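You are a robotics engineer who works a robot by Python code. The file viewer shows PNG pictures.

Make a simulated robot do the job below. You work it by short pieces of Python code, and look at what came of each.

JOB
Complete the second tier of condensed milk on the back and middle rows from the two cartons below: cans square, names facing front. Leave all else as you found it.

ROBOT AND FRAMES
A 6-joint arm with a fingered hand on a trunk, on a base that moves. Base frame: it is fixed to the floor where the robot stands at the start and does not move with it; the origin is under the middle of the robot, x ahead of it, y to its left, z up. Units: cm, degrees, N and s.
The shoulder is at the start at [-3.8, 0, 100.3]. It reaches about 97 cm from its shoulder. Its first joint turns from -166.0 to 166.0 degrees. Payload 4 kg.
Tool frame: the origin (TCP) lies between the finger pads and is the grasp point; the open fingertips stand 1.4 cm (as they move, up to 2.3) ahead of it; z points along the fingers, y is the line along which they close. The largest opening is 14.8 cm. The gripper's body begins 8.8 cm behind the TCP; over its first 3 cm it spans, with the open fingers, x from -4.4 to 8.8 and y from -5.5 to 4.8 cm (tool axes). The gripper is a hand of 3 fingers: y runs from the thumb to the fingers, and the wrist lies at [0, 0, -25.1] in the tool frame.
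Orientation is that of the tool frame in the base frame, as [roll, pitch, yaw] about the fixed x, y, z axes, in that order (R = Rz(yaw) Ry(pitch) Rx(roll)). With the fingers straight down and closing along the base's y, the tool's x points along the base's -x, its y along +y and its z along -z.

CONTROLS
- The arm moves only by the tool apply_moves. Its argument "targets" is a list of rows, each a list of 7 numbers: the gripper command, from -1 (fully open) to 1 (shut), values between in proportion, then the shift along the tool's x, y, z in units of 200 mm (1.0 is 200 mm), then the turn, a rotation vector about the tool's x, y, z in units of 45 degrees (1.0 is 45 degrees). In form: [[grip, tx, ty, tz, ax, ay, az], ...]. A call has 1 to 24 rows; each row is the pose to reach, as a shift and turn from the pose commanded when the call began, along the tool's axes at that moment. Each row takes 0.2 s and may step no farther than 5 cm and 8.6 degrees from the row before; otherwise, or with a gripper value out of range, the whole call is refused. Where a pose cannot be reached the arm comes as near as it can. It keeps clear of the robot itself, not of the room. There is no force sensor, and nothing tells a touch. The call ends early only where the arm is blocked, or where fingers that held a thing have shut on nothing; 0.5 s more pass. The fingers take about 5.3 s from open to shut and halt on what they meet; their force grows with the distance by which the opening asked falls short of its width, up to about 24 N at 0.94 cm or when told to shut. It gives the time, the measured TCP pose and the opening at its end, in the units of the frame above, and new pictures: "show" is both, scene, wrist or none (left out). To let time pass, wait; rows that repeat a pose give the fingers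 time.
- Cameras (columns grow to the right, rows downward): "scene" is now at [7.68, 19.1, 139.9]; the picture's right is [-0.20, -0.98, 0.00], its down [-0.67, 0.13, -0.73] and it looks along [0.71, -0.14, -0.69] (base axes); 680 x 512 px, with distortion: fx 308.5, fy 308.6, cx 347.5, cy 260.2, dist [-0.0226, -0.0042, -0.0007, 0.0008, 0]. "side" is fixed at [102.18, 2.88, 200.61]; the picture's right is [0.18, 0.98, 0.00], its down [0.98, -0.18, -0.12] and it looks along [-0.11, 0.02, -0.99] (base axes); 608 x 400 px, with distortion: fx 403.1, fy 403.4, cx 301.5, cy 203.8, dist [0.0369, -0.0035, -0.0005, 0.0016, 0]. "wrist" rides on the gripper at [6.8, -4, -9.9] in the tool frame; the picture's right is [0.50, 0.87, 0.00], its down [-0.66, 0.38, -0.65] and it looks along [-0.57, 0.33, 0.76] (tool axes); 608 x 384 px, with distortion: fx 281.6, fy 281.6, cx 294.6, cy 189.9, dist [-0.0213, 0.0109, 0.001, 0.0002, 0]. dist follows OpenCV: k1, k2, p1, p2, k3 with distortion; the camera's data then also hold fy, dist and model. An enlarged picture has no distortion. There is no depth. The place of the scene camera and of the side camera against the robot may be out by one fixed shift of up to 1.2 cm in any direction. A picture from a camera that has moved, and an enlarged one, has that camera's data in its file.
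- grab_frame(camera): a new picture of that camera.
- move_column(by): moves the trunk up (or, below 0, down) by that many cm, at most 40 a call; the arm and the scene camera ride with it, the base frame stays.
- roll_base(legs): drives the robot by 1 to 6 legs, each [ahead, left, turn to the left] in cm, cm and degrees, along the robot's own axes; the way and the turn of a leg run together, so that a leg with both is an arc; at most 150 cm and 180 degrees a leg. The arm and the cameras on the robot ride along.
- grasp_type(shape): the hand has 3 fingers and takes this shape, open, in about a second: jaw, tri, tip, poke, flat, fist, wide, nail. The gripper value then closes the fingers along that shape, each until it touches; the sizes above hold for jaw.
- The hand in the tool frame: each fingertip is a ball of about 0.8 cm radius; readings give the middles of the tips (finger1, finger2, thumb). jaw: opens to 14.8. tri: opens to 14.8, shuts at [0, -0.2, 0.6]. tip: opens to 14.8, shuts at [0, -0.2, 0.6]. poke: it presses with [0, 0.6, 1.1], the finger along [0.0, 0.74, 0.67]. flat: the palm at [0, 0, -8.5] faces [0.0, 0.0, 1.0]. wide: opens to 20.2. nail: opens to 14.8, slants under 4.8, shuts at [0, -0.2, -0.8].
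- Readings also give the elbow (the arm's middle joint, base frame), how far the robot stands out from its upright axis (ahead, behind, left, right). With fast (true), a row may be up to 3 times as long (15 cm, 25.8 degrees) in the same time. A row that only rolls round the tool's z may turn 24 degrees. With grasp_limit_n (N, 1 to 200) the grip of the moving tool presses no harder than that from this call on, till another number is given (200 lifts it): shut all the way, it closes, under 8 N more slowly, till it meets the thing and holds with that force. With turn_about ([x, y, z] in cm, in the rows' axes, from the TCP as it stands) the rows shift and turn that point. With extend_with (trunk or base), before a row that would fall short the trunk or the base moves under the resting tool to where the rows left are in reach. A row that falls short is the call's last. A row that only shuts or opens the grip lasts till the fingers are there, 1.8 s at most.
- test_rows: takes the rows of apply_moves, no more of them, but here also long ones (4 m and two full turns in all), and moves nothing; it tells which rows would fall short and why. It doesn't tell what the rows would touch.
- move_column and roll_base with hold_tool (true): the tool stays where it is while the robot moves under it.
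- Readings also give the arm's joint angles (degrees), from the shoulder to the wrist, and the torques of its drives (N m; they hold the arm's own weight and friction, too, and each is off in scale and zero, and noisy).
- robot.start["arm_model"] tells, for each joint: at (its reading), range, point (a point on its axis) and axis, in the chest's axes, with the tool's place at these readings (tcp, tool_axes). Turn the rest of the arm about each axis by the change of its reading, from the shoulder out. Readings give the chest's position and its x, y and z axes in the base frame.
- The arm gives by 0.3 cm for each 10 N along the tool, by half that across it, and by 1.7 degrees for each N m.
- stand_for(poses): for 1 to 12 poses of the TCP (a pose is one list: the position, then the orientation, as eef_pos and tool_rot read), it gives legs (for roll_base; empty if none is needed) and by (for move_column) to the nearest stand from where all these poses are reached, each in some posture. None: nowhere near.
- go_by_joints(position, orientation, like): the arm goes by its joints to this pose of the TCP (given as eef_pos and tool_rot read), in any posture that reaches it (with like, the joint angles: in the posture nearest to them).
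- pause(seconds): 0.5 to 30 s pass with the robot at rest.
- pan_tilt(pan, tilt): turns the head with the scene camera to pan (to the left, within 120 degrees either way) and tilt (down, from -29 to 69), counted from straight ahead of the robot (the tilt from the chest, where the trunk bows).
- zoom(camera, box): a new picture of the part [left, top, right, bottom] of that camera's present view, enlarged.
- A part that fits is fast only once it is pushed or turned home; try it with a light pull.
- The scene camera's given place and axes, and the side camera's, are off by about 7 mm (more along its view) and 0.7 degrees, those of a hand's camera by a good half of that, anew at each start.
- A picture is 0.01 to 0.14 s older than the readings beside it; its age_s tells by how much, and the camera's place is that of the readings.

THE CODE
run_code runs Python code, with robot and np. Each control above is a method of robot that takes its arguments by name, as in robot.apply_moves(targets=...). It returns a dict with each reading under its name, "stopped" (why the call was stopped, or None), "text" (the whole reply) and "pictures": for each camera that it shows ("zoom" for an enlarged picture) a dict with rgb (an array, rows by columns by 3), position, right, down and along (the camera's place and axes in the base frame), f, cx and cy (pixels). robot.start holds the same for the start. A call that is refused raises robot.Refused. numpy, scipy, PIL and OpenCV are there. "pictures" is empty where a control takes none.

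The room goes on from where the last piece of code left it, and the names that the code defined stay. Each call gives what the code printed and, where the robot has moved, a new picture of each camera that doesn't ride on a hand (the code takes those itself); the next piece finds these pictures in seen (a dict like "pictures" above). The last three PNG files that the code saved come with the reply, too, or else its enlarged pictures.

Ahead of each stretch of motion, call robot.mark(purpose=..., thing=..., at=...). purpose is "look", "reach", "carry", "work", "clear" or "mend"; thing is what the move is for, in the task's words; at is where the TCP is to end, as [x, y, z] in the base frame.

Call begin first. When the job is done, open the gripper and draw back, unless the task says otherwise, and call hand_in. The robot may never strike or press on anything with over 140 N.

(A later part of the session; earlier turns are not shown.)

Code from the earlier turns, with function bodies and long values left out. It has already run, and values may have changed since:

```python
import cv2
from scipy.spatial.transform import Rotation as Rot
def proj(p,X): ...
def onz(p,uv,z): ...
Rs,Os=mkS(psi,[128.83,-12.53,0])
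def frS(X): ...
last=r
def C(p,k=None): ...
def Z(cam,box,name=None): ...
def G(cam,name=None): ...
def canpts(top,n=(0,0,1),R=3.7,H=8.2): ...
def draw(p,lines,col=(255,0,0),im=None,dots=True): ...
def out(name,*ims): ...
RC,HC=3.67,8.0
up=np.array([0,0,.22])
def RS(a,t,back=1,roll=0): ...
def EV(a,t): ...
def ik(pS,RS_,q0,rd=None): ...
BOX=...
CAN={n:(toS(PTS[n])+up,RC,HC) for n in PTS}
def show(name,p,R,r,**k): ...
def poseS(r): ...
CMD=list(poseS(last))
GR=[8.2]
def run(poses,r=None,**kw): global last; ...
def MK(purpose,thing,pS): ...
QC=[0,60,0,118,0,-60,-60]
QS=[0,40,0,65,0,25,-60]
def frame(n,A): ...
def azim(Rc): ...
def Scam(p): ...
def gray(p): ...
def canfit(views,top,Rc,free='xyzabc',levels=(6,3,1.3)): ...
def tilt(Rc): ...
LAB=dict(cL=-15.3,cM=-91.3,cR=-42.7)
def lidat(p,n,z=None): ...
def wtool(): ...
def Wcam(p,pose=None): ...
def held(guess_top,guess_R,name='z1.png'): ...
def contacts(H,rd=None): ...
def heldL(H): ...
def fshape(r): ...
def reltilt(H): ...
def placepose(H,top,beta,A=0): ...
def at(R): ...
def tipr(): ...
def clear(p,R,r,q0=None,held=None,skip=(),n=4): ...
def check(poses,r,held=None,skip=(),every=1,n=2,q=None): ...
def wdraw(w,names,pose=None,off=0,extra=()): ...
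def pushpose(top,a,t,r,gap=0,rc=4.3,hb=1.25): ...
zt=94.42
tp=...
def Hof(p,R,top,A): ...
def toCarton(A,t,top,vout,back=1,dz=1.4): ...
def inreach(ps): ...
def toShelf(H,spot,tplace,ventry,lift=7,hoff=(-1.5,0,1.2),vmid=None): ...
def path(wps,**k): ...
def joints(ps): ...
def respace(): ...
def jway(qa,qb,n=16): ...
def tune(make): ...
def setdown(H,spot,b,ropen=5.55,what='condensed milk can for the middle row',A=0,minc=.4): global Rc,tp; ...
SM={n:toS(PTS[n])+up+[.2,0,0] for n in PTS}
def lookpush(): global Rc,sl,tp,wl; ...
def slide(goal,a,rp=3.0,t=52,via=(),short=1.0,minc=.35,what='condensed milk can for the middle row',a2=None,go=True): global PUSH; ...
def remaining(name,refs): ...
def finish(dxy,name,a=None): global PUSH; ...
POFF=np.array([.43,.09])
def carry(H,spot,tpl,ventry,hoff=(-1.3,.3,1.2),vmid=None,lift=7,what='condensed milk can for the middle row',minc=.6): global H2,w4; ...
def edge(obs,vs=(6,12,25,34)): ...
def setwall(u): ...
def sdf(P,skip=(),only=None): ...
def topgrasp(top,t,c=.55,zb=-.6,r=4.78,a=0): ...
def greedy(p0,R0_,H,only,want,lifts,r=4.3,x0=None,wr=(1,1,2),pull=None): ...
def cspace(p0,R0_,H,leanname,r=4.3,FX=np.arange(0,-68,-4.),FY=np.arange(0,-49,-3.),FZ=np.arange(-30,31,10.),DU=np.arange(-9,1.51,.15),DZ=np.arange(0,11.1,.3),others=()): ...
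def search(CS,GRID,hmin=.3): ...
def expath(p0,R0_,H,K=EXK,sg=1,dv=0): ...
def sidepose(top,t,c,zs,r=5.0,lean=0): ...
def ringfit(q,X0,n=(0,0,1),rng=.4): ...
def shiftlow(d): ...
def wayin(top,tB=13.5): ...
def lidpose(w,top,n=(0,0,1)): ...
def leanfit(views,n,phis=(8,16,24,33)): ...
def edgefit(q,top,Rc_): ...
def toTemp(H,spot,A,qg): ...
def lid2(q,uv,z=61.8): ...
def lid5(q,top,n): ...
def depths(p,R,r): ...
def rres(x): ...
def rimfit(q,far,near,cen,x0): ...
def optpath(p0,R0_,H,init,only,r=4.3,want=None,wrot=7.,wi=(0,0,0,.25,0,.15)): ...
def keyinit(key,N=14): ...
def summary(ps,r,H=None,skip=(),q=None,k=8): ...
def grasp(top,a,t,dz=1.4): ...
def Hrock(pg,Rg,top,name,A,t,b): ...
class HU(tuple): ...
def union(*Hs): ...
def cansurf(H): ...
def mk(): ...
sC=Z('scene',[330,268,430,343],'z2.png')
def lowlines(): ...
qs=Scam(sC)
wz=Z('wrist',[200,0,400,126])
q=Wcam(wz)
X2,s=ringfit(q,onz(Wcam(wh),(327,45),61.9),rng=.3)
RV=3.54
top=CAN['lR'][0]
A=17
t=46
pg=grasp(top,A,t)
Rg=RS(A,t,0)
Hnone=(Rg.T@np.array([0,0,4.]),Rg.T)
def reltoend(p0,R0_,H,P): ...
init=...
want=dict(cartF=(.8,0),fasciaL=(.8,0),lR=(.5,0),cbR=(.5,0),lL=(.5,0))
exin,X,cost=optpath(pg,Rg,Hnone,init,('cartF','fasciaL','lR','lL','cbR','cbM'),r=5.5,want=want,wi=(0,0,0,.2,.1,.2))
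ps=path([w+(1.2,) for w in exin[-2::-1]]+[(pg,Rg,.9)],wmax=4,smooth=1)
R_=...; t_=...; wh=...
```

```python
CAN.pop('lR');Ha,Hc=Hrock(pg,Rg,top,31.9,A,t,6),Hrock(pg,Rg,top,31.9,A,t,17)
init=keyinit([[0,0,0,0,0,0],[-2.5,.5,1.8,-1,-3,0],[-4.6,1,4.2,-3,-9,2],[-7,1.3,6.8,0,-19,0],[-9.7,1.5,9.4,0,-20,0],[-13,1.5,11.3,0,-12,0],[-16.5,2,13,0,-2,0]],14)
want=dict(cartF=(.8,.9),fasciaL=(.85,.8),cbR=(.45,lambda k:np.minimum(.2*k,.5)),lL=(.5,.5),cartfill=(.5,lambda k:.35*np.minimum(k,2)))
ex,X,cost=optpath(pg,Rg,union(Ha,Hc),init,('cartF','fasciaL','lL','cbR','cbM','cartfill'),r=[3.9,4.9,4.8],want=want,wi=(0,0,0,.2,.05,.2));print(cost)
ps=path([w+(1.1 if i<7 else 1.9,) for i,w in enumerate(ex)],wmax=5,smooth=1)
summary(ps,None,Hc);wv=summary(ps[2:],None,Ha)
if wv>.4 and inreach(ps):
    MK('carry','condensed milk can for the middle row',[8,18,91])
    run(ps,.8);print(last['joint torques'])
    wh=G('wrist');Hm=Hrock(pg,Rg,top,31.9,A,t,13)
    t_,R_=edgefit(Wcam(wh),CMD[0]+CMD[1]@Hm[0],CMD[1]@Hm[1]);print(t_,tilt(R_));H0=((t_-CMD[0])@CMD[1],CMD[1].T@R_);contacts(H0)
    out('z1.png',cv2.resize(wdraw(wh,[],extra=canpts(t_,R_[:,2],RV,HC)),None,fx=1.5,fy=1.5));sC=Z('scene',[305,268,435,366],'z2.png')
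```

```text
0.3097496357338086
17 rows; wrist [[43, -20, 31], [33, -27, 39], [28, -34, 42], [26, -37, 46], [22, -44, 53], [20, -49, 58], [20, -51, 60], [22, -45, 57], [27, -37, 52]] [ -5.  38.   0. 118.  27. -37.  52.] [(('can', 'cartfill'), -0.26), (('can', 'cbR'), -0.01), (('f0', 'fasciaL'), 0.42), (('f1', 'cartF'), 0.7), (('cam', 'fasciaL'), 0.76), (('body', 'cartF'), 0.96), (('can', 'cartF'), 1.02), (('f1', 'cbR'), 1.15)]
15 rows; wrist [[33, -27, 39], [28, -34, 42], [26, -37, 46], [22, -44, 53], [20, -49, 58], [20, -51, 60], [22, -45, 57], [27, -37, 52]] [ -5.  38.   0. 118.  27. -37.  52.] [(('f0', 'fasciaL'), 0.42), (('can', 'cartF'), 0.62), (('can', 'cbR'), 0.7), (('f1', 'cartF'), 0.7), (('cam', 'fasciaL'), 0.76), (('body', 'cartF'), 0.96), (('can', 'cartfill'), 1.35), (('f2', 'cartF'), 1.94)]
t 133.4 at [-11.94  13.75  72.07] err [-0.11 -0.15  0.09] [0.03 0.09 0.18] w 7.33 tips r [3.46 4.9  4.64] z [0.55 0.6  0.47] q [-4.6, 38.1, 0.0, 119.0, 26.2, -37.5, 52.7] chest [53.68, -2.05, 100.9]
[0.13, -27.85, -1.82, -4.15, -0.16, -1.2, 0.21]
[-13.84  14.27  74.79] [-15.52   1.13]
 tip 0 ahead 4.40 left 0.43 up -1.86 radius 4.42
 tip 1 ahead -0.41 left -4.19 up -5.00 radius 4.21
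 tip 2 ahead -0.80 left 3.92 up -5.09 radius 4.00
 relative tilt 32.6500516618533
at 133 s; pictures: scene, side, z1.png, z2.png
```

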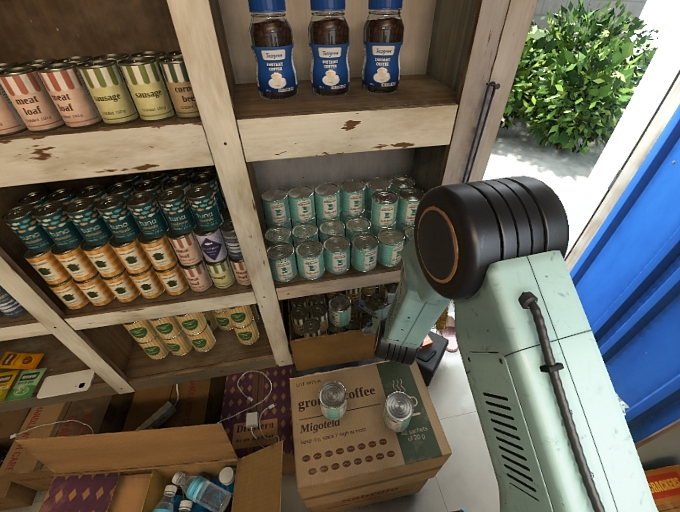

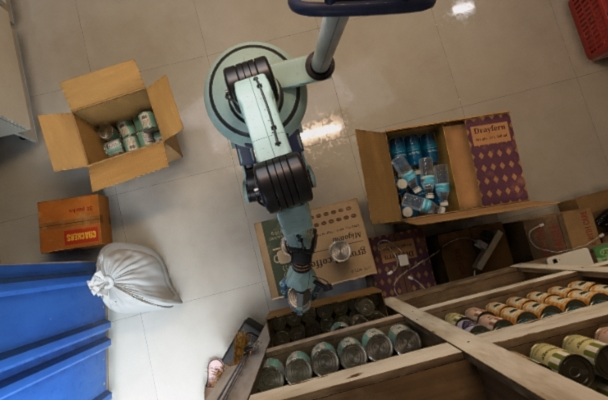

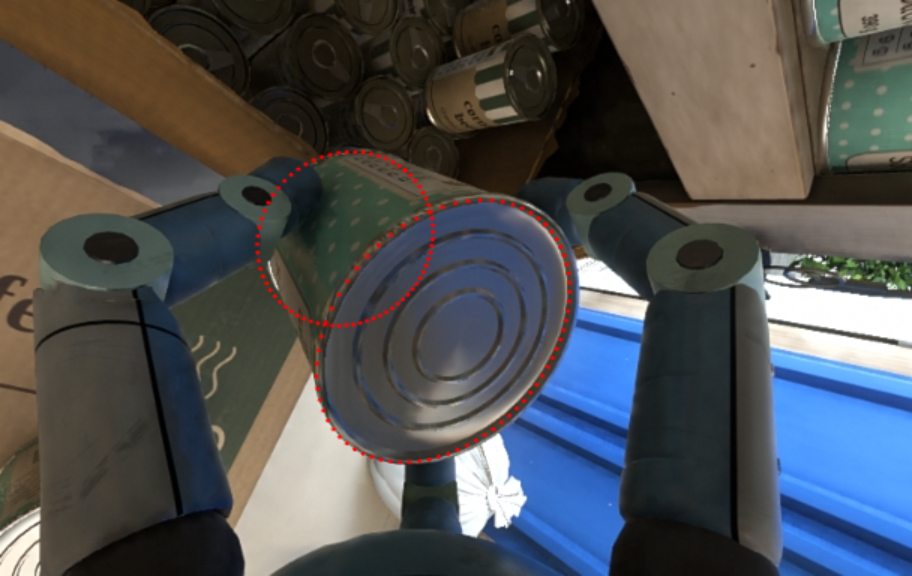

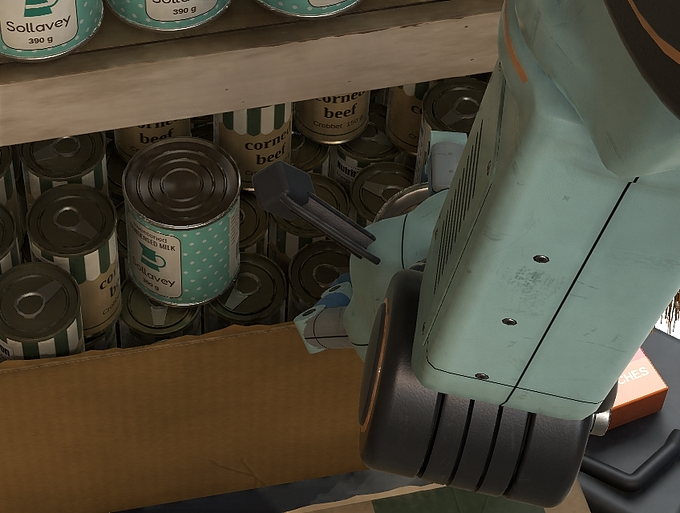

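```python
_RS=RS;BACK=[0]
def RS(a,t,back=None,roll=0): return _RS(a,t,BACK[0] if back is None else back,roll)
def setback(b):
    BACK[0]=b;QS[6]=QC[6]=60 if b==0 else -60
setback(0)
for sp in ([7.8,18.3],[7.3,18.6],[7.5,19.2]):
    p,R=placepose(H0,sp+[94.3],6);print(at(R));show(str(sp),p,R,5.55,q0=QS)
spot=np.array([7.4,18.8,94.3])
pp,ps=tune(lambda:toShelf(H0,spot,39,18.5,lift=4,hoff=(-1.3,0,1.2)))
if summary(ps,None,H0)>.6:
    MK('carry','condensed milk can for the middle row',pp);run(ps,.8)
    wh=G('wrist');u,v=proj(C(G('scene')),frS(CMD[0]))[0];sl=Z('scene',[u-40,v-20,u+40,v+40])
    t_,R_,nc=canfit([Scam(sl)],CMD[0]+CMD[1]@H0[0]-np.r_[POFF,.2],CMD[1]@H0[1],'xyc',levels=(3,1.3));print(t_+np.r_[POFF,.2]-CMD[0]-CMD[1]@H0[0],azim(R_),nc)
    out('z1.png',wdraw(wh,['M3','M4','N5','U4','U3'],extra=canpts(CMD[0]+CMD[1]@H0[0],CMD[1]@H0[1][:,2],RV,HC)),draw(sl,canpts(frS(t_),Rs@R_[:,2],RV,HC)))
```

```text
[-10.4   38.65]
[7.8, 18.3] [ 8.44 18.55 91.53] [-0. 39.  0. 64. 14. 29. 34.] 0.0 [(0.75, 'f1', 'N5'), (1.78, 'f2', 'F3'), (1.78, 'wrist', 'fasciaU'), (2.31, 'f0', 'U4')]
[-10.4   38.65]
[7.3, 18.6] [ 7.94 18.85 91.53] [-1. 38.  0. 65. 14. 28. 34.] 0.0 [(1.31, 'f1', 'N5'), (1.78, 'f2', 'F3'), (2.24, 'wrist', 'fasciaU'), (2.68, 'f2', 'F4')]
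[-10.4   38.65]
[7.5, 19.2] [ 8.14 19.45 91.53] [-1. 38.  0. 65. 13. 28. 36.] 0.0 [(1.62, 'f1', 'N5'), (1.78, 'f2', 'F3'), (2.13, 'wrist', 'fasciaU'), (2.56, 'f1', 'M4')]
d5 0 good [np.float64(-0.0), np.float64(0.4), np.float64(0.8)] rows 13
13 rows; wrist [[28, -36, 51], [35, -23, 36], [47, -4, 10], [45, 9, 3], [25, 16, 22], [17, 22, 31], [14, 27, 34]] [-1. 35.  0. 69. 14. 27. 34.] [(('can', 'F4'), 1.04), (('can', 'F3'), 1.19), (('can', 'M4'), 1.6), (('can', 'M3'), 1.93), (('can', 'F5'), 2.41), (('f1', 'N5'), 2.69), (('body', 'fasciaU'), 2.87), (('wrist', 'fasciaU'), 3.32)]
t 136.5 at [ 6.83 18.87 92.58] err [ 0.12 -0.18 -0.18] [-0.17  0.57  0.21] w 7.34 tips r [3.46 4.85 4.64] z [0.55 0.66 0.47] q [-0.8, 35.4, 0.0, 68.4, 13.1, 27.5, 34.8] chest [53.69, -2.05, 100.9]
[ 0.21  0.03 -0.  ] 0.807711654317517 [0.68]
at 136 s; pictures: scene, side, z1.png
```

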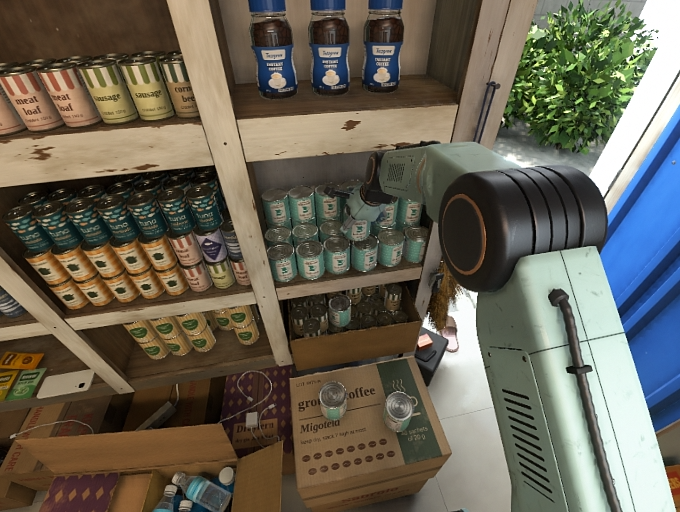

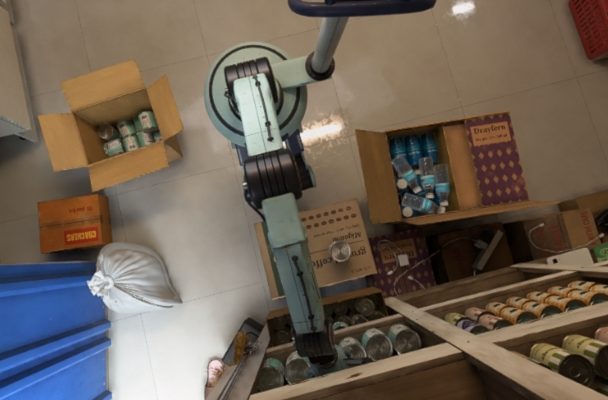

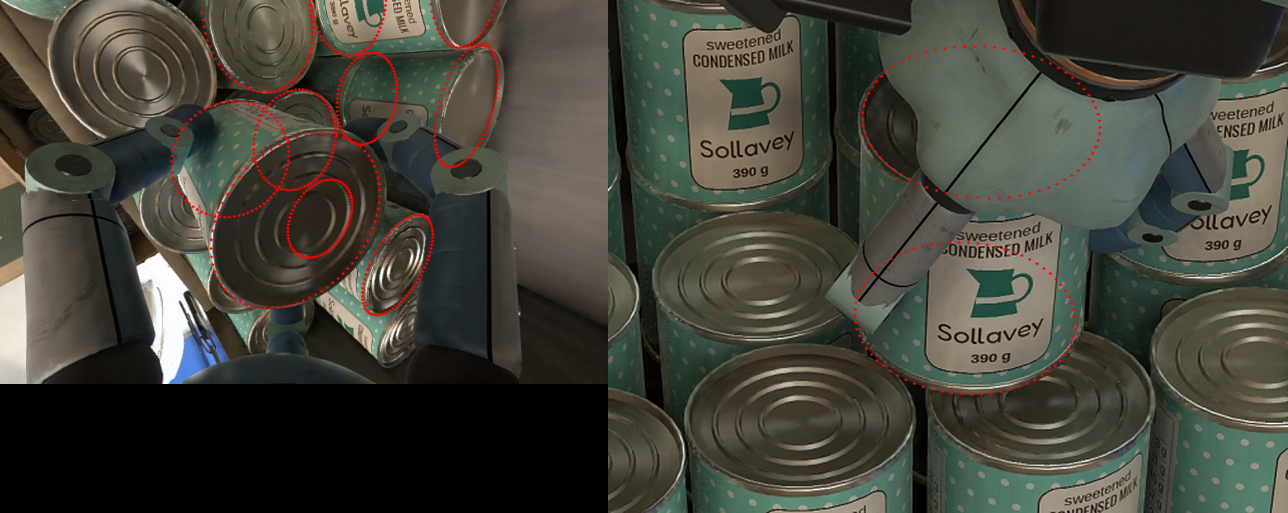

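```python
pp,Rp=placepose(H0,[7.7,18.35,94.2],6.5)
ps=path([(pp+[0,0,.7],Rp,1.3),(pp,Rp,.4)]);run(ps,.8);print(last['joint torques'])
MK('clear','condensed milk can for the middle row',pp);run([ps[-1]],5.6)
def scenefit(guess,A=0,free='xyc'):
    global sl
    u,v=proj(C(G('scene')),frS([*guess[:2],92]))[0];sl=Z('scene',[u-40,v-20,u+40,v+40])
    o=max((canfit([Scam(sl)],np.r_[np.array(guess[:2])+d,94.24],frame([0,0,1],A),free,levels=(3,1.3)) for d in([0,0],[.35,0],[-.35,0])),key=lambda o:o[2][0]);print('scene',o[0],azim(o[1]),tilt(o[1]),o[2])
    out('z2.png',draw(sl,canpts(frS(o[0]),Rs@o[1][:,2],RV,HC)));return o
o=scenefit([7.0,18.1]);print(lidat(sl,SM['F3'])[0]-SM['F3'])
wz=Z('wrist',[150,100,450,300]);tw=lidpose(wz,o[0]+np.r_[POFF,.2]);print('wrist',tw,tw-o[0]);out('z1.png',wdraw(wz,[],extra=canpts(tw,R=RV,H=8)))
```

```text
t 138.0 at [ 8.28 18.65 91.5 ] err [-0.02  0.06  0.03] [-0.14  0.13 -0.04] w 7.28 tips r [3.6  4.93 4.64] z [0.54 0.63 0.47] q [-0.4, 38.5, 0.0, 64.4, 13.5, 28.1, 34.4] chest [53.65, -2.05, 100.9]
[0.79, -26.8, -1.54, -5.66, -0.15, 0.01, 0.05]
t 139.2 at [ 8.34 18.64 91.24] err [ 0.04  0.05 -0.23] [-0.4   0.12 -0.14] w 9.8 tips r [5.64 5.62 5.58] z [0.58 0.58 0.6 ] q [-0.4, 38.6, 0.0, 64.5, 13.6, 27.7, 34.2] chest [53.65, -2.06, 100.9]
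scene [ 7.19 18.02 94.24] 0.9749693824010356 [0. 0.] [0.74]
[ 0.02 -0.02 -0.  ]
wrist [ 7.53 18.07 94.47] [0.34 0.05 0.23]
at 139 s; pictures: scene, side, z2.png, z1.png
```

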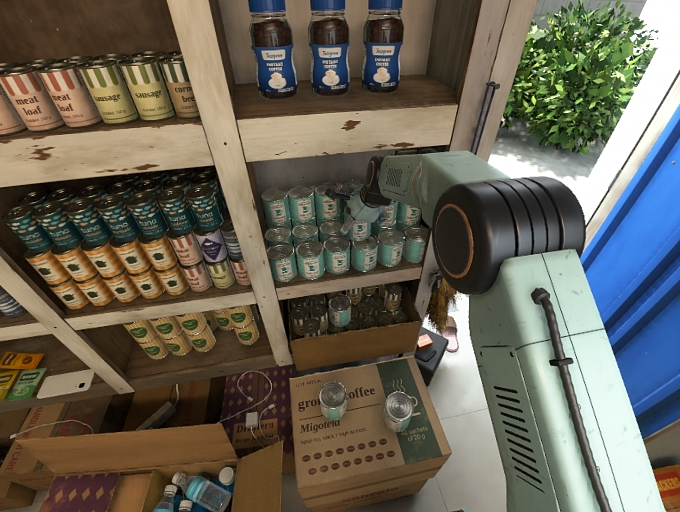

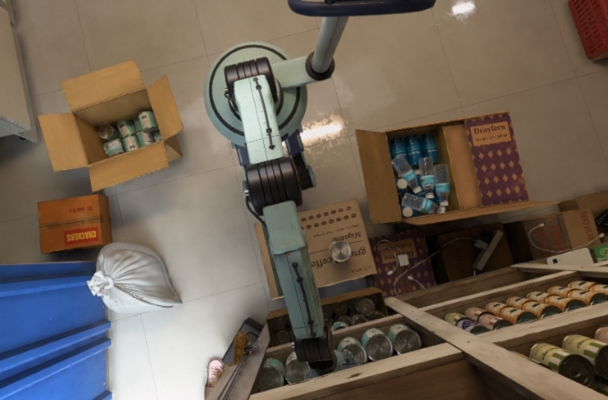

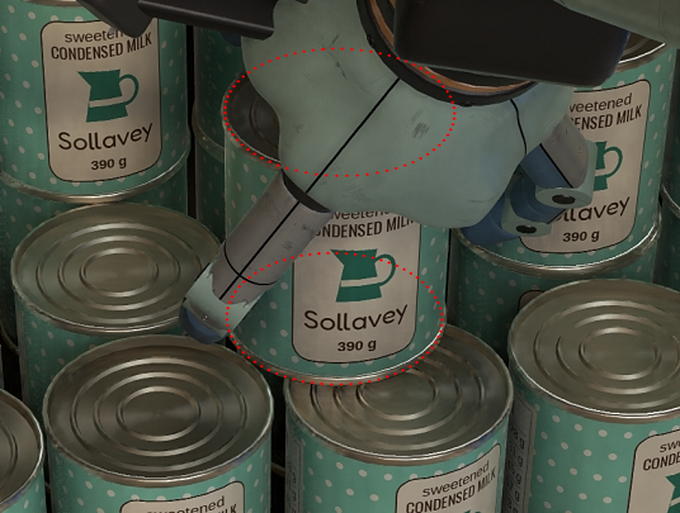

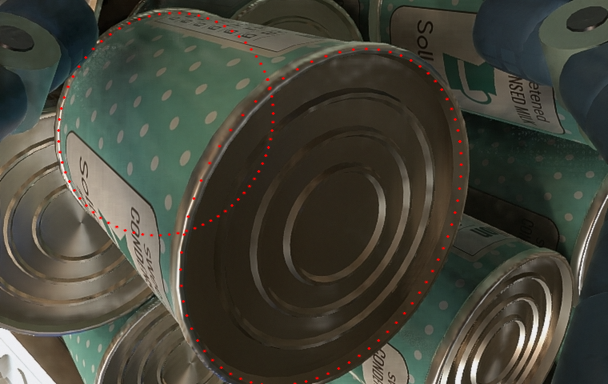

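```python
def slide(goal,a,rp=3.2,t=48,via=(),short=1.0,minc=.28,what='condensed milk can for the middle row',a2=None,go=True):
    global PUSH
    a2=a if a2 is None else a2
    a0,t0=at(CMD[1]);h=EV(a0,t0)[0];l=np.cross([0,0,1],h);goal=np.array(goal[:2],float);pts=[tp[:2]]+[np.array(v,float) for v in via]+[goal]
    dv=pts[-1]-pts[-2];end=goal-short*dv/np.linalg.norm(dv)
    P0=pushpose([*tp[:2],zt],a,t,rp,gap=0.8,hb=1.35);rise=max(1.0,tp[2]+1.2-(CMD[0]+CMD[1]@np.array(last['fingertips'][BACK[0]]))[2]);dl=l*((tp-CMD[0])@l)
    ps1=path([(CMD[0]+dl+[0,0,rise*.35],RS(a0,t0+1),1.3),(CMD[0]-.3*h+dl+[0,0,rise],RS(a0,t0+3),1.3),P0+(1.3,)]);n=len(ps1);r1=np.minimum(GR[0],4.0+.32*np.arange(n)[::-1])
    w1_=summary(ps1+[ps1[-1]],list(r1)+[rp],k=5)
    ps2=path([pushpose([*tp[:2],zt],a,t,rp)+(.5,)]+[pushpose([*v,zt],a,t,rp)+(.7,) for v in pts[1:-1]]+[pushpose([*end,zt],a2,t,rp)+(.7,)],start=P0)
    PE=pushpose([*goal,zt],a2,t,rp);w2_=summary(ps2+[PE],rp,skip=('N',),k=5)
    if min(w1_,w2_)<minc or not go: print('not moved');return False
    MK('reach',what,P0[0]);run(ps1+[ps1[-1]],list(r1)+[rp])
    MK('work',what,PE[0]);run(ps2,rp);PUSH=(end,a2,t,rp);return True
tp=tw.copy();Rc=o[1];CAN['N']=(tp.copy(),3.62,HC)
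if slide(SM['M4'][:2]+POFF+[-.1,0],5,t=46):
    o=scenefit(PUSH[0]-POFF+[.1,0]);print('to go',(SM['M4']-o[0])[:2],'ref',lidat(sl,SM['F3'])[0]-SM['F3'])
    wz=Z('wrist',[150,20,450,220]);tw=lidpose(wz,o[0]+np.r_[POFF,.2]);print('wrist',tw,tw-o[0]);out('z1.png',wdraw(wz,[],extra=canpts(tw,R=RV,H=8)))
```

```text
7 rows; wrist [[15, 27, 35], [17, 24, 37], [11, 19, 45], [-3, 15, 63], [-22, 13, 86], [-33, 13, 98], [-33, 13, 98]] [ -5.  28.   0.  84. -33.  13.  98.] [(('f1', 'N'), 0.1), (('f2', 'N'), 0.33), (('f0', 'N'), 0.5), (('f1', 'N5'), 0.89), (('f2', 'F3'), 2.03)]
9 rows; wrist [[-33, 13, 97], [-31, 14, 96], [-29, 14, 94], [-27, 15, 92], [-26, 16, 90], [-24, 16, 88], [-22, 17, 86], [-21, 17, 86], [-19, 19, 83]] [ -3.  35.   0.  70. -19.  19.  83.] [(('f1', 'N5'), 1.58), (('f0', 'N5'), 3.19), (('body', 'fasciaU'), 3.21), (('f0', 'U4'), 3.23), (('wrist', 'fasciaU'), 3.33)]
not moved
at 139 s; pictures: none, as the robot has not moved
```

```python
if slide(SM['M4'][:2]+POFF+[-.1,0],-3,t=46,minc=.2):
    o=scenefit(PUSH[0]-POFF+[.1,0]);print('to go',(SM['M4']-o[0])[:2],'ref',lidat(sl,SM['F3'])[0]-SM['F3'])
    wz=Z('wrist',[150,20,450,220]);tw=lidpose(wz,o[0]+np.r_[POFF,.2]);print('wrist',tw,tw-o[0]);out('z1.png',wdraw(wz,[],extra=canpts(tw,R=RV,H=8)))
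```

```text
7 rows; wrist [[15, 27, 35], [18, 24, 36], [18, 20, 37], [15, 16, 42], [10, 12, 48], [6, 11, 52], [6, 11, 52]] [-2. 28.  0. 84.  6. 11. 52.] [(('f1', 'N'), 0.2), (('f2', 'N'), 0.31), (('f0', 'N'), 0.5), (('f1', 'N5'), 0.89), (('f2', 'F3'), 2.03)]
9 rows; wrist [[6, 11, 52], [6, 11, 53], [6, 12, 53], [6, 13, 52], [6, 14, 52], [7, 15, 52], [7, 15, 51], [7, 16, 51], [7, 17, 51]] [-1. 35.  0. 70.  7. 17. 51.] [(('f1', 'N5'), 0.98), (('f0', 'N5'), 3.19), (('body', 'fasciaU'), 3.23), (('f0', 'U4'), 3.23), (('wrist', 'fasciaU'), 3.87)]
t 141.7 at [ 4.41 17.89 93.7 ] err [ 0.25  0.   -0.15] [-0.15 -0.1  -0.07] w 4.7 tips r [3.05 2.98 3.13] z [0.55 0.53 0.54] q [-1.6, 28.0, 0.0, 84.0, 5.6, 10.7, 52.9] chest [53.65, -2.06, 100.9]
t 143.6 at [ 8.32 17.04 93.58] err [ 0.26 -0.07 -0.17] [-0.05  0.14  0.01] w 4.75 tips r [3.21 3.23 3.22] z [0.57 0.58 0.56] q [-0.6, 34.0, 0.0, 73.0, 6.8, 16.1, 51.3] chest [53.64, -2.06, 100.89]
scene [10.4  17.05 94.24] 4.8314961141677015 [0. 0.] [0.6]
to go [ 0.87 -0.15] ref [ 0.02 -0.01 -0.  ]
wrist [10.74 17.19 94.42] [0.34 0.14 0.18]
at 144 s; pictures: scene, side, z2.png, z1.png
```

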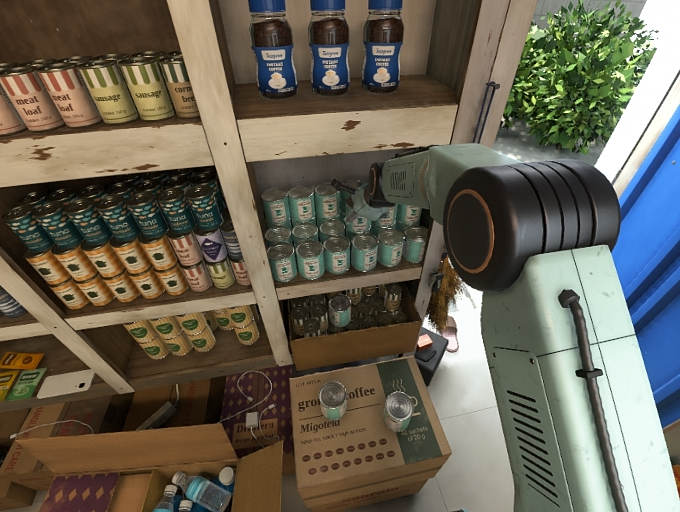

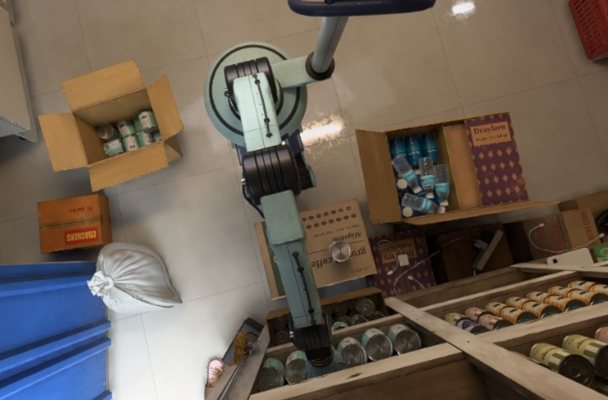

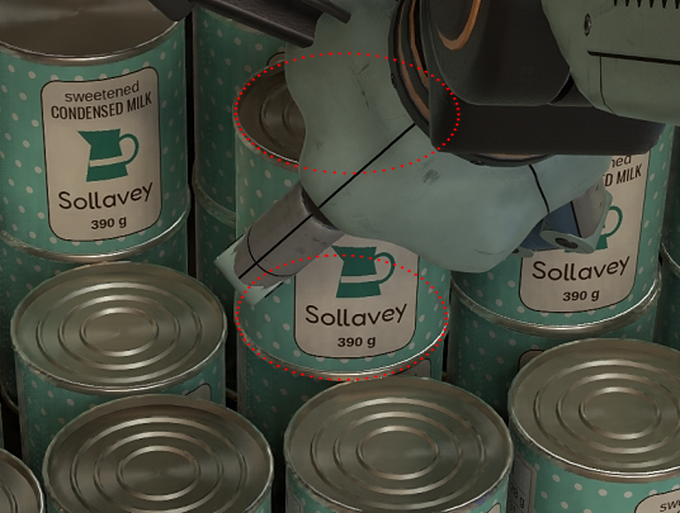

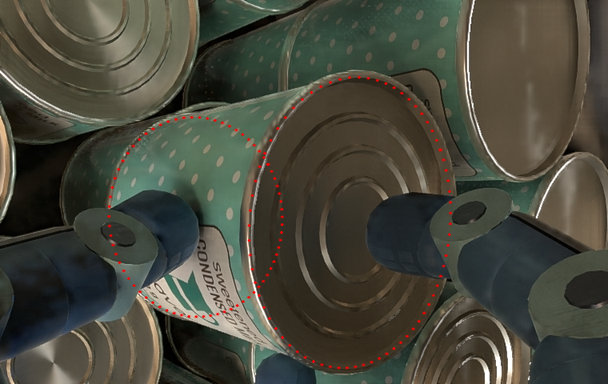

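```python
finish([.87,-.17],'N4',a=-6)
CAN['lL']=(np.array([3.46,24.27,62.12]),3.62,HC);top=CAN['lL'][0];QB=[0,60,0,75,-70,-35,100]
for A in (-25,-32,-40,-48):
    for t in (46,): show('A%d t%d'%(A,t),grasp(top,A,t),RS(A,t,0),5.5,q0=QB,n=7)
```

```text
t 144.9 at [ 9.03 16.66 93.68] err [ 0.09 -0.14 -0.07] [-0.21  0.4  -0.02] w 4.67 tips r [3.21 3.23 3.22] z [0.57 0.58 0.56] q [0.5, 35.5, 0.0, 69.8, 15.8, 18.7, 40.1] chest [53.64, -2.06, 100.9]
A-25 t46 [ 3.92 24.49 58.96] [ -1.  68.   0.  69. -57. -20.  97.] 0.0 [(-0.03, 'f2', 'cbL1'), (0.39, 'f0', 'lL'), (0.44, 'f1', 'lL'), (0.44, 'f2', 'lL'), (1.6, 'body', 'cartF'), (1.61, 'f0', 'cbL2'), (1.77, 'f1', 'cartfill')]
A-32 t46 [ 3.89 24.54 58.96] [  0.  69.   0.  66. -73. -24. 108.] 0.0 [(0.39, 'f0', 'lL'), (0.44, 'f1', 'lL'), (0.44, 'f2', 'lL'), (0.5, 'f2', 'cbL1'), (1.07, 'f0', 'cbL2'), (1.77, 'f1', 'cartfill'), (1.77, 'f2', 'cartfill')]
A-40 t46 [ 3.85 24.6  58.96] [  2.  71.   0.  61. -89. -29. 117.] 0.0 [(0.39, 'f0', 'lL'), (0.44, 'f1', 'lL'), (0.44, 'f2', 'lL'), (0.5, 'f0', 'cbL2'), (1.15, 'f2', 'cbL1'), (1.28, 'f1', 'cbM'), (1.57, 'body', 'fasciaL')]
A-48 t46 [ 3.8  24.65 58.96] [   4.   74.    0.   54. -102.  -36.  123.] 0.0 [(0.04, 'f0', 'cbL2'), (0.39, 'f0', 'lL'), (0.44, 'f1', 'lL'), (0.44, 'f2', 'lL'), (0.58, 'body', 'fasciaL'), (0.89, 'f1', 'cbM'), (1.77, 'f1', 'cartfill')]
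at 145 s; pictures: scene, side
```

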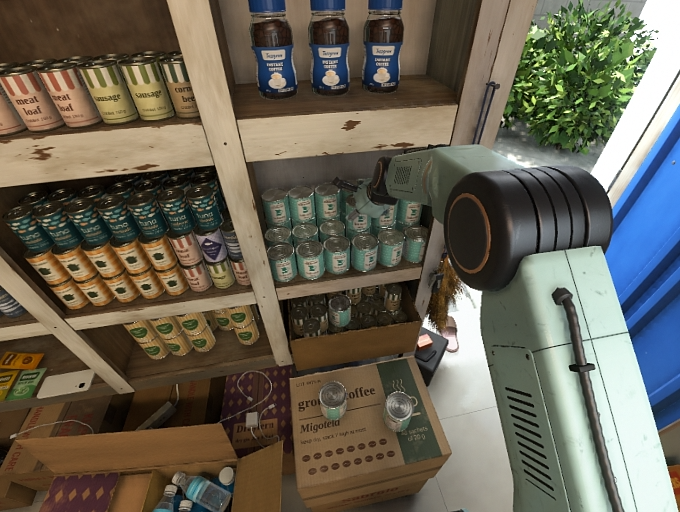

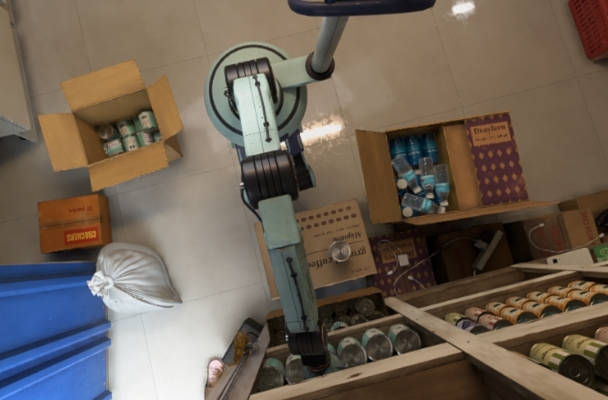

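```python
A=-35;t=47;pg=grasp(top,A,t);Rg=RS(A,t,0);Hnone=(Rg.T@np.array([0,0,4.]),Rg.T);OBST=('cartF','fasciaL','cbL0','cbL1','cbL2','cbM','cartfill')
mouth=(np.array([-8.3,19.5,67.3]),RS(-18,50,0))
init=keyinit([[0,0,0,0,0,0],[-2.3,-1.5,1.8,0,-1,1],[-5,-2.7,3.6,0,-3,-4],[-8,-3.8,5.8,0,-6,-10],reltoend(pg,Rg,Hnone,mouth)],16)
wantin=dict(cartF=(.8,0),fasciaL=(.8,0),lL=(.5,0),cbL1=(.7,0),cbL2=(.7,0))
exin,X,cost=optpath(pg,Rg,Hnone,init,OBST+('lL',),r=5.5,want=wantin,wi=(0,0,0,.1,.1,.1));print(cost)
psin=path([w+(1.1,) for w in exin[-2::-1]]+[(pg,Rg,.9)],wmax=4,smooth=1,start=mouth);QM=[0,50,0,105,-20,-40,80];summary(psin,5.5,q=QM)
Ha,Hc=Hrock(pg,Rg,top,46,A,t,6),Hrock(pg,Rg,top,46,A,t,17)
initx=keyinit([[0,0,0,0,0,0],[-2.3,-1.5,1.8,0,-3,0],[-4.6,-2.5,4.2,0,-10,-5],[-7,-3,6.8,0,-21,-12],[-9.7,-3,9.4,0,-21,-15],[-13,-2.5,11.3,0,-11,-15],[-17,-1,12,0,3,-12]],16)
wantx=dict(cartF=(.8,.9),fasciaL=(.85,.8),cbL1=(.7,lambda k:np.minimum(.25*k,.6)),cbL2=(.7,lambda k:np.minimum(.25*k,.6)),cartfill=(.5,lambda k:.35*np.minimum(k,2)))
ex,X,cost=optpath(pg,Rg,union(Ha,Hc),initx,OBST,r=[3.9,4.9,4.8],want=wantx,wi=(0,0,0,.1,.05,.1));print(cost)
psx=path([w+(1.1 if i<9 else 1.9,) for i,w in enumerate(ex)],wmax=5,smooth=1,start=(pg,Rg));summary(psx,4.5,Ha,('lL',),q=QB);summary(psx,4.5,Hc,('lL',),q=QB)
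def mk():
    a0,t0=at(CMD[1]);h=EV(a0,t0)[0];p1=CMD[0]-4*h+[0,0,.3];pe=np.array([-6.,17,93.5]);Re=RS(-4,42);q=last['joint angles']
    for p,R in path([(p1,CMD[1]),(pe,Re)],vmax=2): q,_=ik(p,R,q)
    qb,e=ik(mouth[0]+[-5.5,-1,4],mouth[1],QM)
    return (path([(p1,CMD[1],2.5),(pe,Re,4.0)]+jway(q,qb)+[mouth+(2.2,)],vmax=4.4,wmax=7.8),)
ps,=tune(mk);rs=np.clip(GR[0]+0.28*(np.arange(len(ps))-2),GR[0],5.5);summary(ps,rs,skip=('N4',))
```

```text
0.44686812029427353
19 rows; wrist [[-27, -40, 68], [-30, -43, 74], [-36, -43, 85], [-47, -34, 93], [-62, -29, 97], [-73, -28, 105], [-77, -27, 109]] [  1.  70.   0.  65. -77. -27. 109.] [(('f0', 'lL'), 0.33), (('f2', 'lL'), 0.43), (('f1', 'lL'), 0.43), (('f0', 'fasciaL'), 0.53), (('f2', 'cartF'), 0.67), (('f1', 'cartF'), 0.68), (('f2', 'cbL1'), 0.68), (('body', 'fasciaL'), 0.79)]
0.3335871124791448
18 rows; wrist [[-76, -27, 109], [-67, -28, 104], [-39, -38, 83], [-21, -51, 62], [-14, -54, 54], [-23, -40, 63]] [ -1.  38.   0. 118. -31. -33.  71.] [(('f0', 'fasciaL'), 0.29), (('can', 'cartfill'), 0.35), (('can', 'cbL1'), 0.72), (('f2', 'cartF'), 0.83), (('body', 'fasciaL'), 0.84), (('can', 'cartF'), 0.98), (('f2', 'cbL1'), 1.0), (('f0', 'cbL2'), 1.34)]
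18 rows; wrist [[-76, -27, 109], [-67, -28, 104], [-39, -38, 83], [-21, -51, 62], [-14, -54, 54], [-23, -40, 63]] [ -1.  38.   0. 118. -31. -33.  71.] [(('can', 'cartfill'), -0.18), (('f0', 'fasciaL'), 0.29), (('can', 'cbL1'), 0.53), (('f2', 'cartF'), 0.83), (('body', 'fasciaL'), 0.84), (('can', 'cartF'), 0.91), (('f2', 'cbL1'), 1.0), (('can', 'cbL2'), 1.18)]
d5 0 good [np.float64(-0.4), np.float64(-0.0), np.float64(0.4), np.float64(0.8)] rows 15
15 rows; wrist [[18, 17, 38], [25, 11, 31], [22, 6, 35], [8, -8, 44], [-10, -26, 55], [-24, -41, 64], [-26, -41, 66], [-26, -39, 67]] [  2.  48.   0. 109. -26. -39.  67.] [(('f1', 'N5'), 1.49), (('f1', 'cartF'), 1.79), (('f2', 'cartF'), 2.97), (('f0', 'F4'), 3.07), (('f0', 'fasciaL'), 3.12), (('f0', 'N5'), 3.27), (('body', 'fasciaU'), 3.7), (('f0', 'F5'), 4.33)]
at 145 s; pictures: scene, side
```

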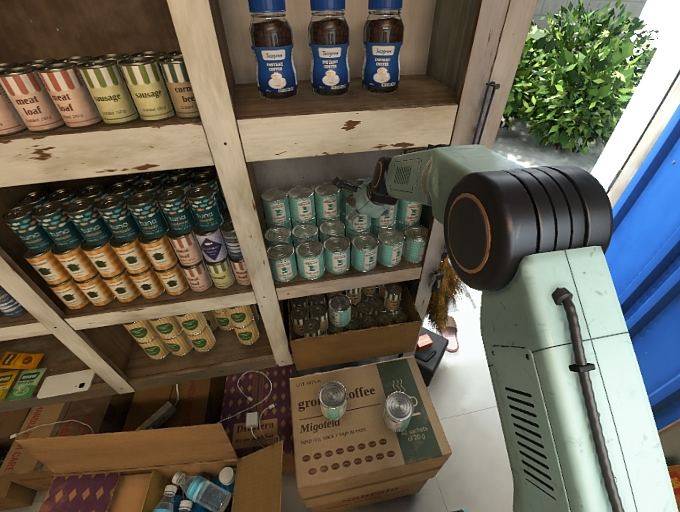

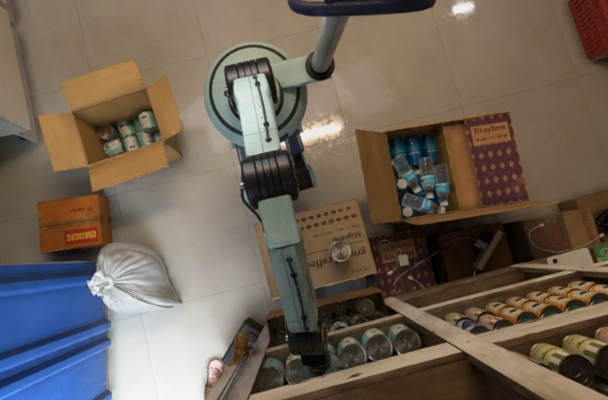

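```python
sC=Z('scene',[300,275,380,335]);x=lidat(sC,SM['lL'])[0];print('lL scene',x)
sT=Z('scene',[305,360,435,460]);
for n in('t1','t2'): print(n,lidat(sT,np.r_[CAN[n][0][:2],58.39])[0],CAN[n][0])
MK('reach','last condensed milk can in the corned beef carton',pg)
run(ps,rs)
wh=G('wrist');out('z1.png',cv2.resize(wdraw(wh,['lL','cbL1','cbL2','cbM','cbR'],extra=lowlines()),None,fx=1.6,fy=1.6,interpolation=cv2.INTER_CUBIC))
s7=Z('scene',[320,165,435,250],'z2.png');x=lidat(s7,SM['M4']+[0,0,8])[0];print('N4',x-SM['M4'],lidat(s7,SM['M3'])[0]-SM['M3']);SM['N4']=x
out('z3.png',draw(sC,[canpts(frS(CAN[n][0]-[.17,.05,.1]),R=CAN[n][1])[0] for n in('lL','cbL0','cbL1','cbL2')]))
```

```text
lL scene [ 3.24 24.23 62.  ]
t1 [-30.23  14.87  58.39] [-30.07  14.85  58.24]
t2 [-23.94  31.19  58.39] [-24.01  31.14  58.24]
t 148.4 at [-8.15 19.36 67.12] err [ 0.15 -0.14 -0.18] [ 0.07  0.04 -0.17] w 9.35 tips r [5.37 5.47 5.52] z [0.59 0.65 0.59] q [2.6, 47.8, 0.0, 109.0, -26.3, -39.2, 67.6] chest [53.65, -2.06, 100.9]
N4 [-0.   -0.04  8.  ] [ 0.   -0.03 -0.  ]
at 148 s; pictures: scene, side, z1.png, z2.png, z3.png
```

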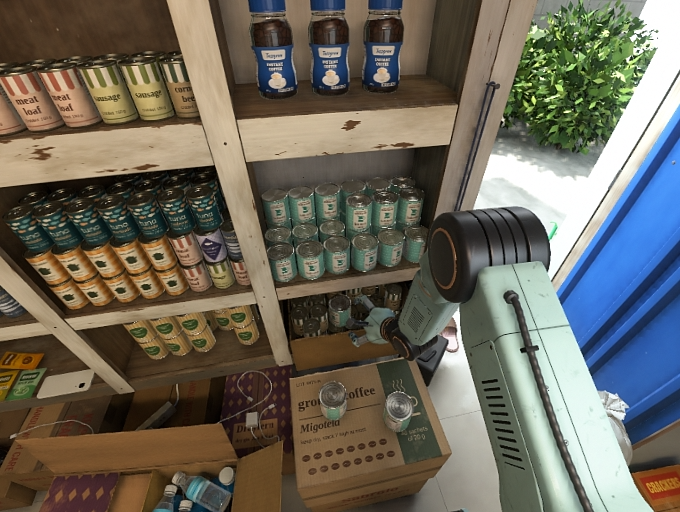

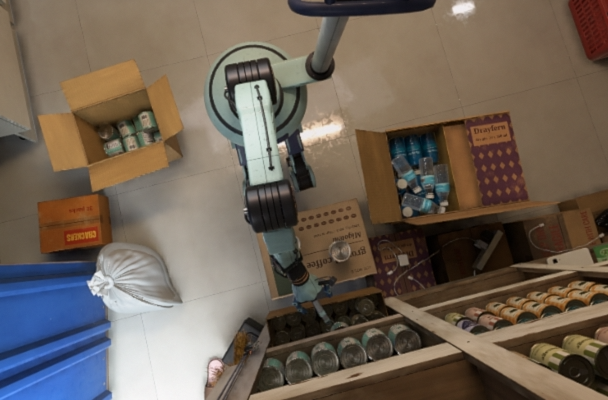

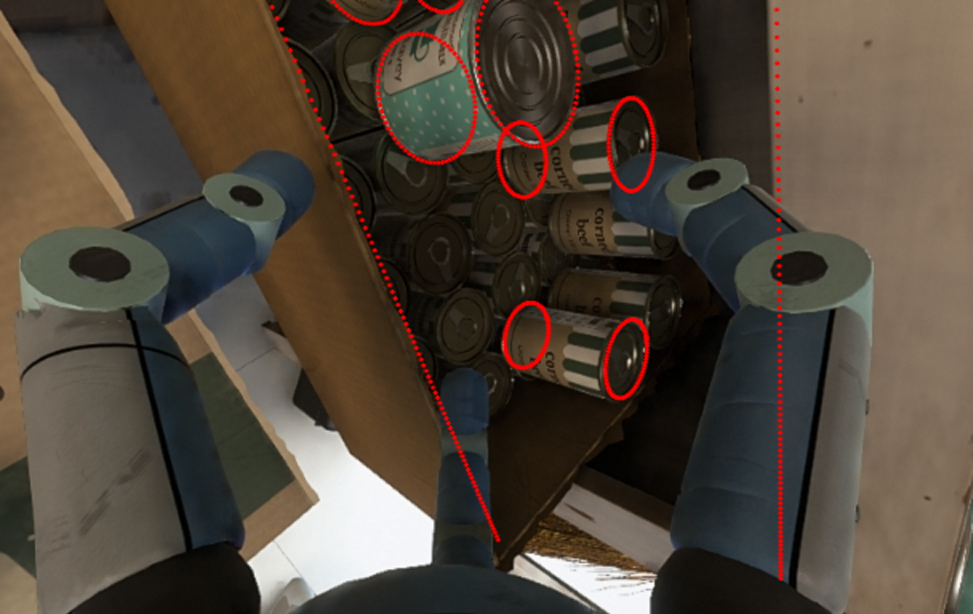

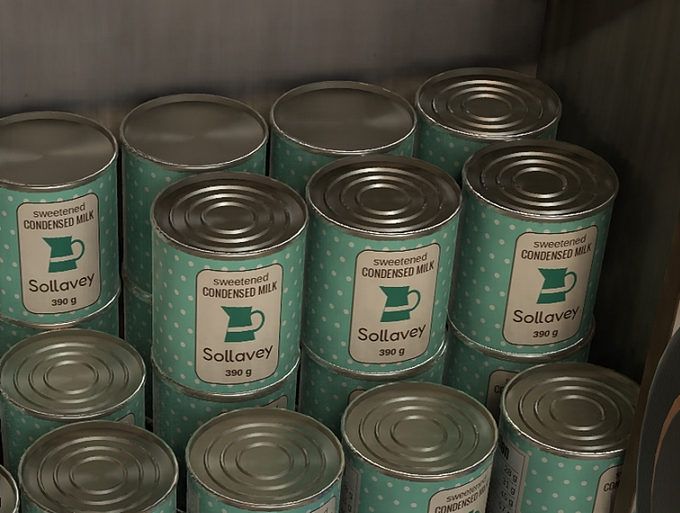

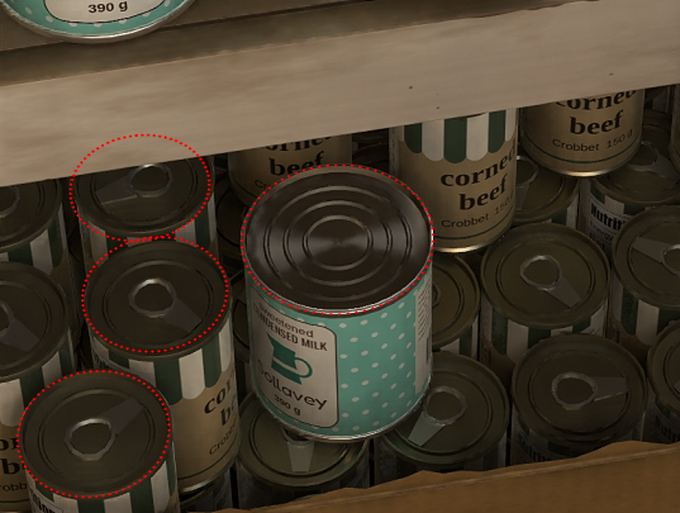

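```python
LAB['N4']=2
if inreach(psin):
    run(psin,5.5);print(last['joint torques'])
    if np.linalg.norm(poseS(last)[0]-CMD[0])<.45:
        run([psin[-1]],.8);print(last['joint torques'])
        rr_=tipr()
        if 7.0<last['grip_width']<7.8 and rr_[0]>3.3 and inreach(psx):
            CAN.pop('lL');MK('carry','last condensed milk can, to be turned on the coffee carton',[-35,37,56])
            run(psx,.8);print(last['joint torques'])
    wh=G('wrist');Hm=Hrock(pg,Rg,top,46,A,t,13)
    t_,R_=edgefit(Wcam(wh),CMD[0]+CMD[1]@Hm[0],CMD[1]@Hm[1]);print(t_,tilt(R_));H0=((t_-CMD[0])@CMD[1],CMD[1].T@R_);contacts(H0)
    out('z1.png',cv2.resize(wdraw(wh,[],extra=canpts(t_,R_[:,2],RV,HC)),None,fx=1.5,fy=1.5));sC=Z('scene',[285,268,415,366],'z2.png')
```

```text
t 152.6 at [ 4.   24.41 58.63] err [ 0.1  -0.17 -0.33] [ 0.01  0.4  -0.43] w 9.35 tips r [5.37 5.47 5.52] z [0.59 0.65 0.59] q [1.2, 70.1, 0.0, 64.0, -78.1, -26.4, 110.2] chest [53.65, -2.06, 100.9]
[0.18, -32.46, -1.47, -5.27, 0.26, -0.35, 0.16]
t 154.1 at [ 3.89 24.43 59.05] err [-0.01 -0.15  0.09] [-0.3   0.81 -0.38] w 7.41 tips r [4.03 4.46 4.67] z [0.49 0.42 0.49] q [1.2, 69.7, 0.0, 64.4, -79.0, -26.1, 111.1] chest [53.64, -2.14, 100.99]
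[0.0, -29.64, -1.33, -4.96, 0.2, -0.18, 0.1]
t 158.2 at [-12.85  23.34  70.74] err [ 0.14 -0.11 -0.19] [-0.06  0.07 -0.09] w 7.4 tips r [3.61 4.66 4.84] z [0.48 0.53 0.52] q [-0.8, 38.5, 0.0, 117.4, -31.5, -32.9, 71.4] chest [53.69, -2.13, 101.0]
[-0.04, -26.77, -1.41, -4.29, 0.03, -1.07, 0.16]
[-14.64  22.82  74.58] [-17.88   6.65]
 tip 0 ahead 3.98 left -1.28 up -2.56 radius 4.18
 tip 1 ahead -2.01 left -1.91 up -6.51 radius 2.78
 tip 2 ahead 1.20 left 5.30 up -4.42 radius 5.43
 relative tilt 32.981580519847554
at 158 s; pictures: scene, side, z1.png, z2.png
```

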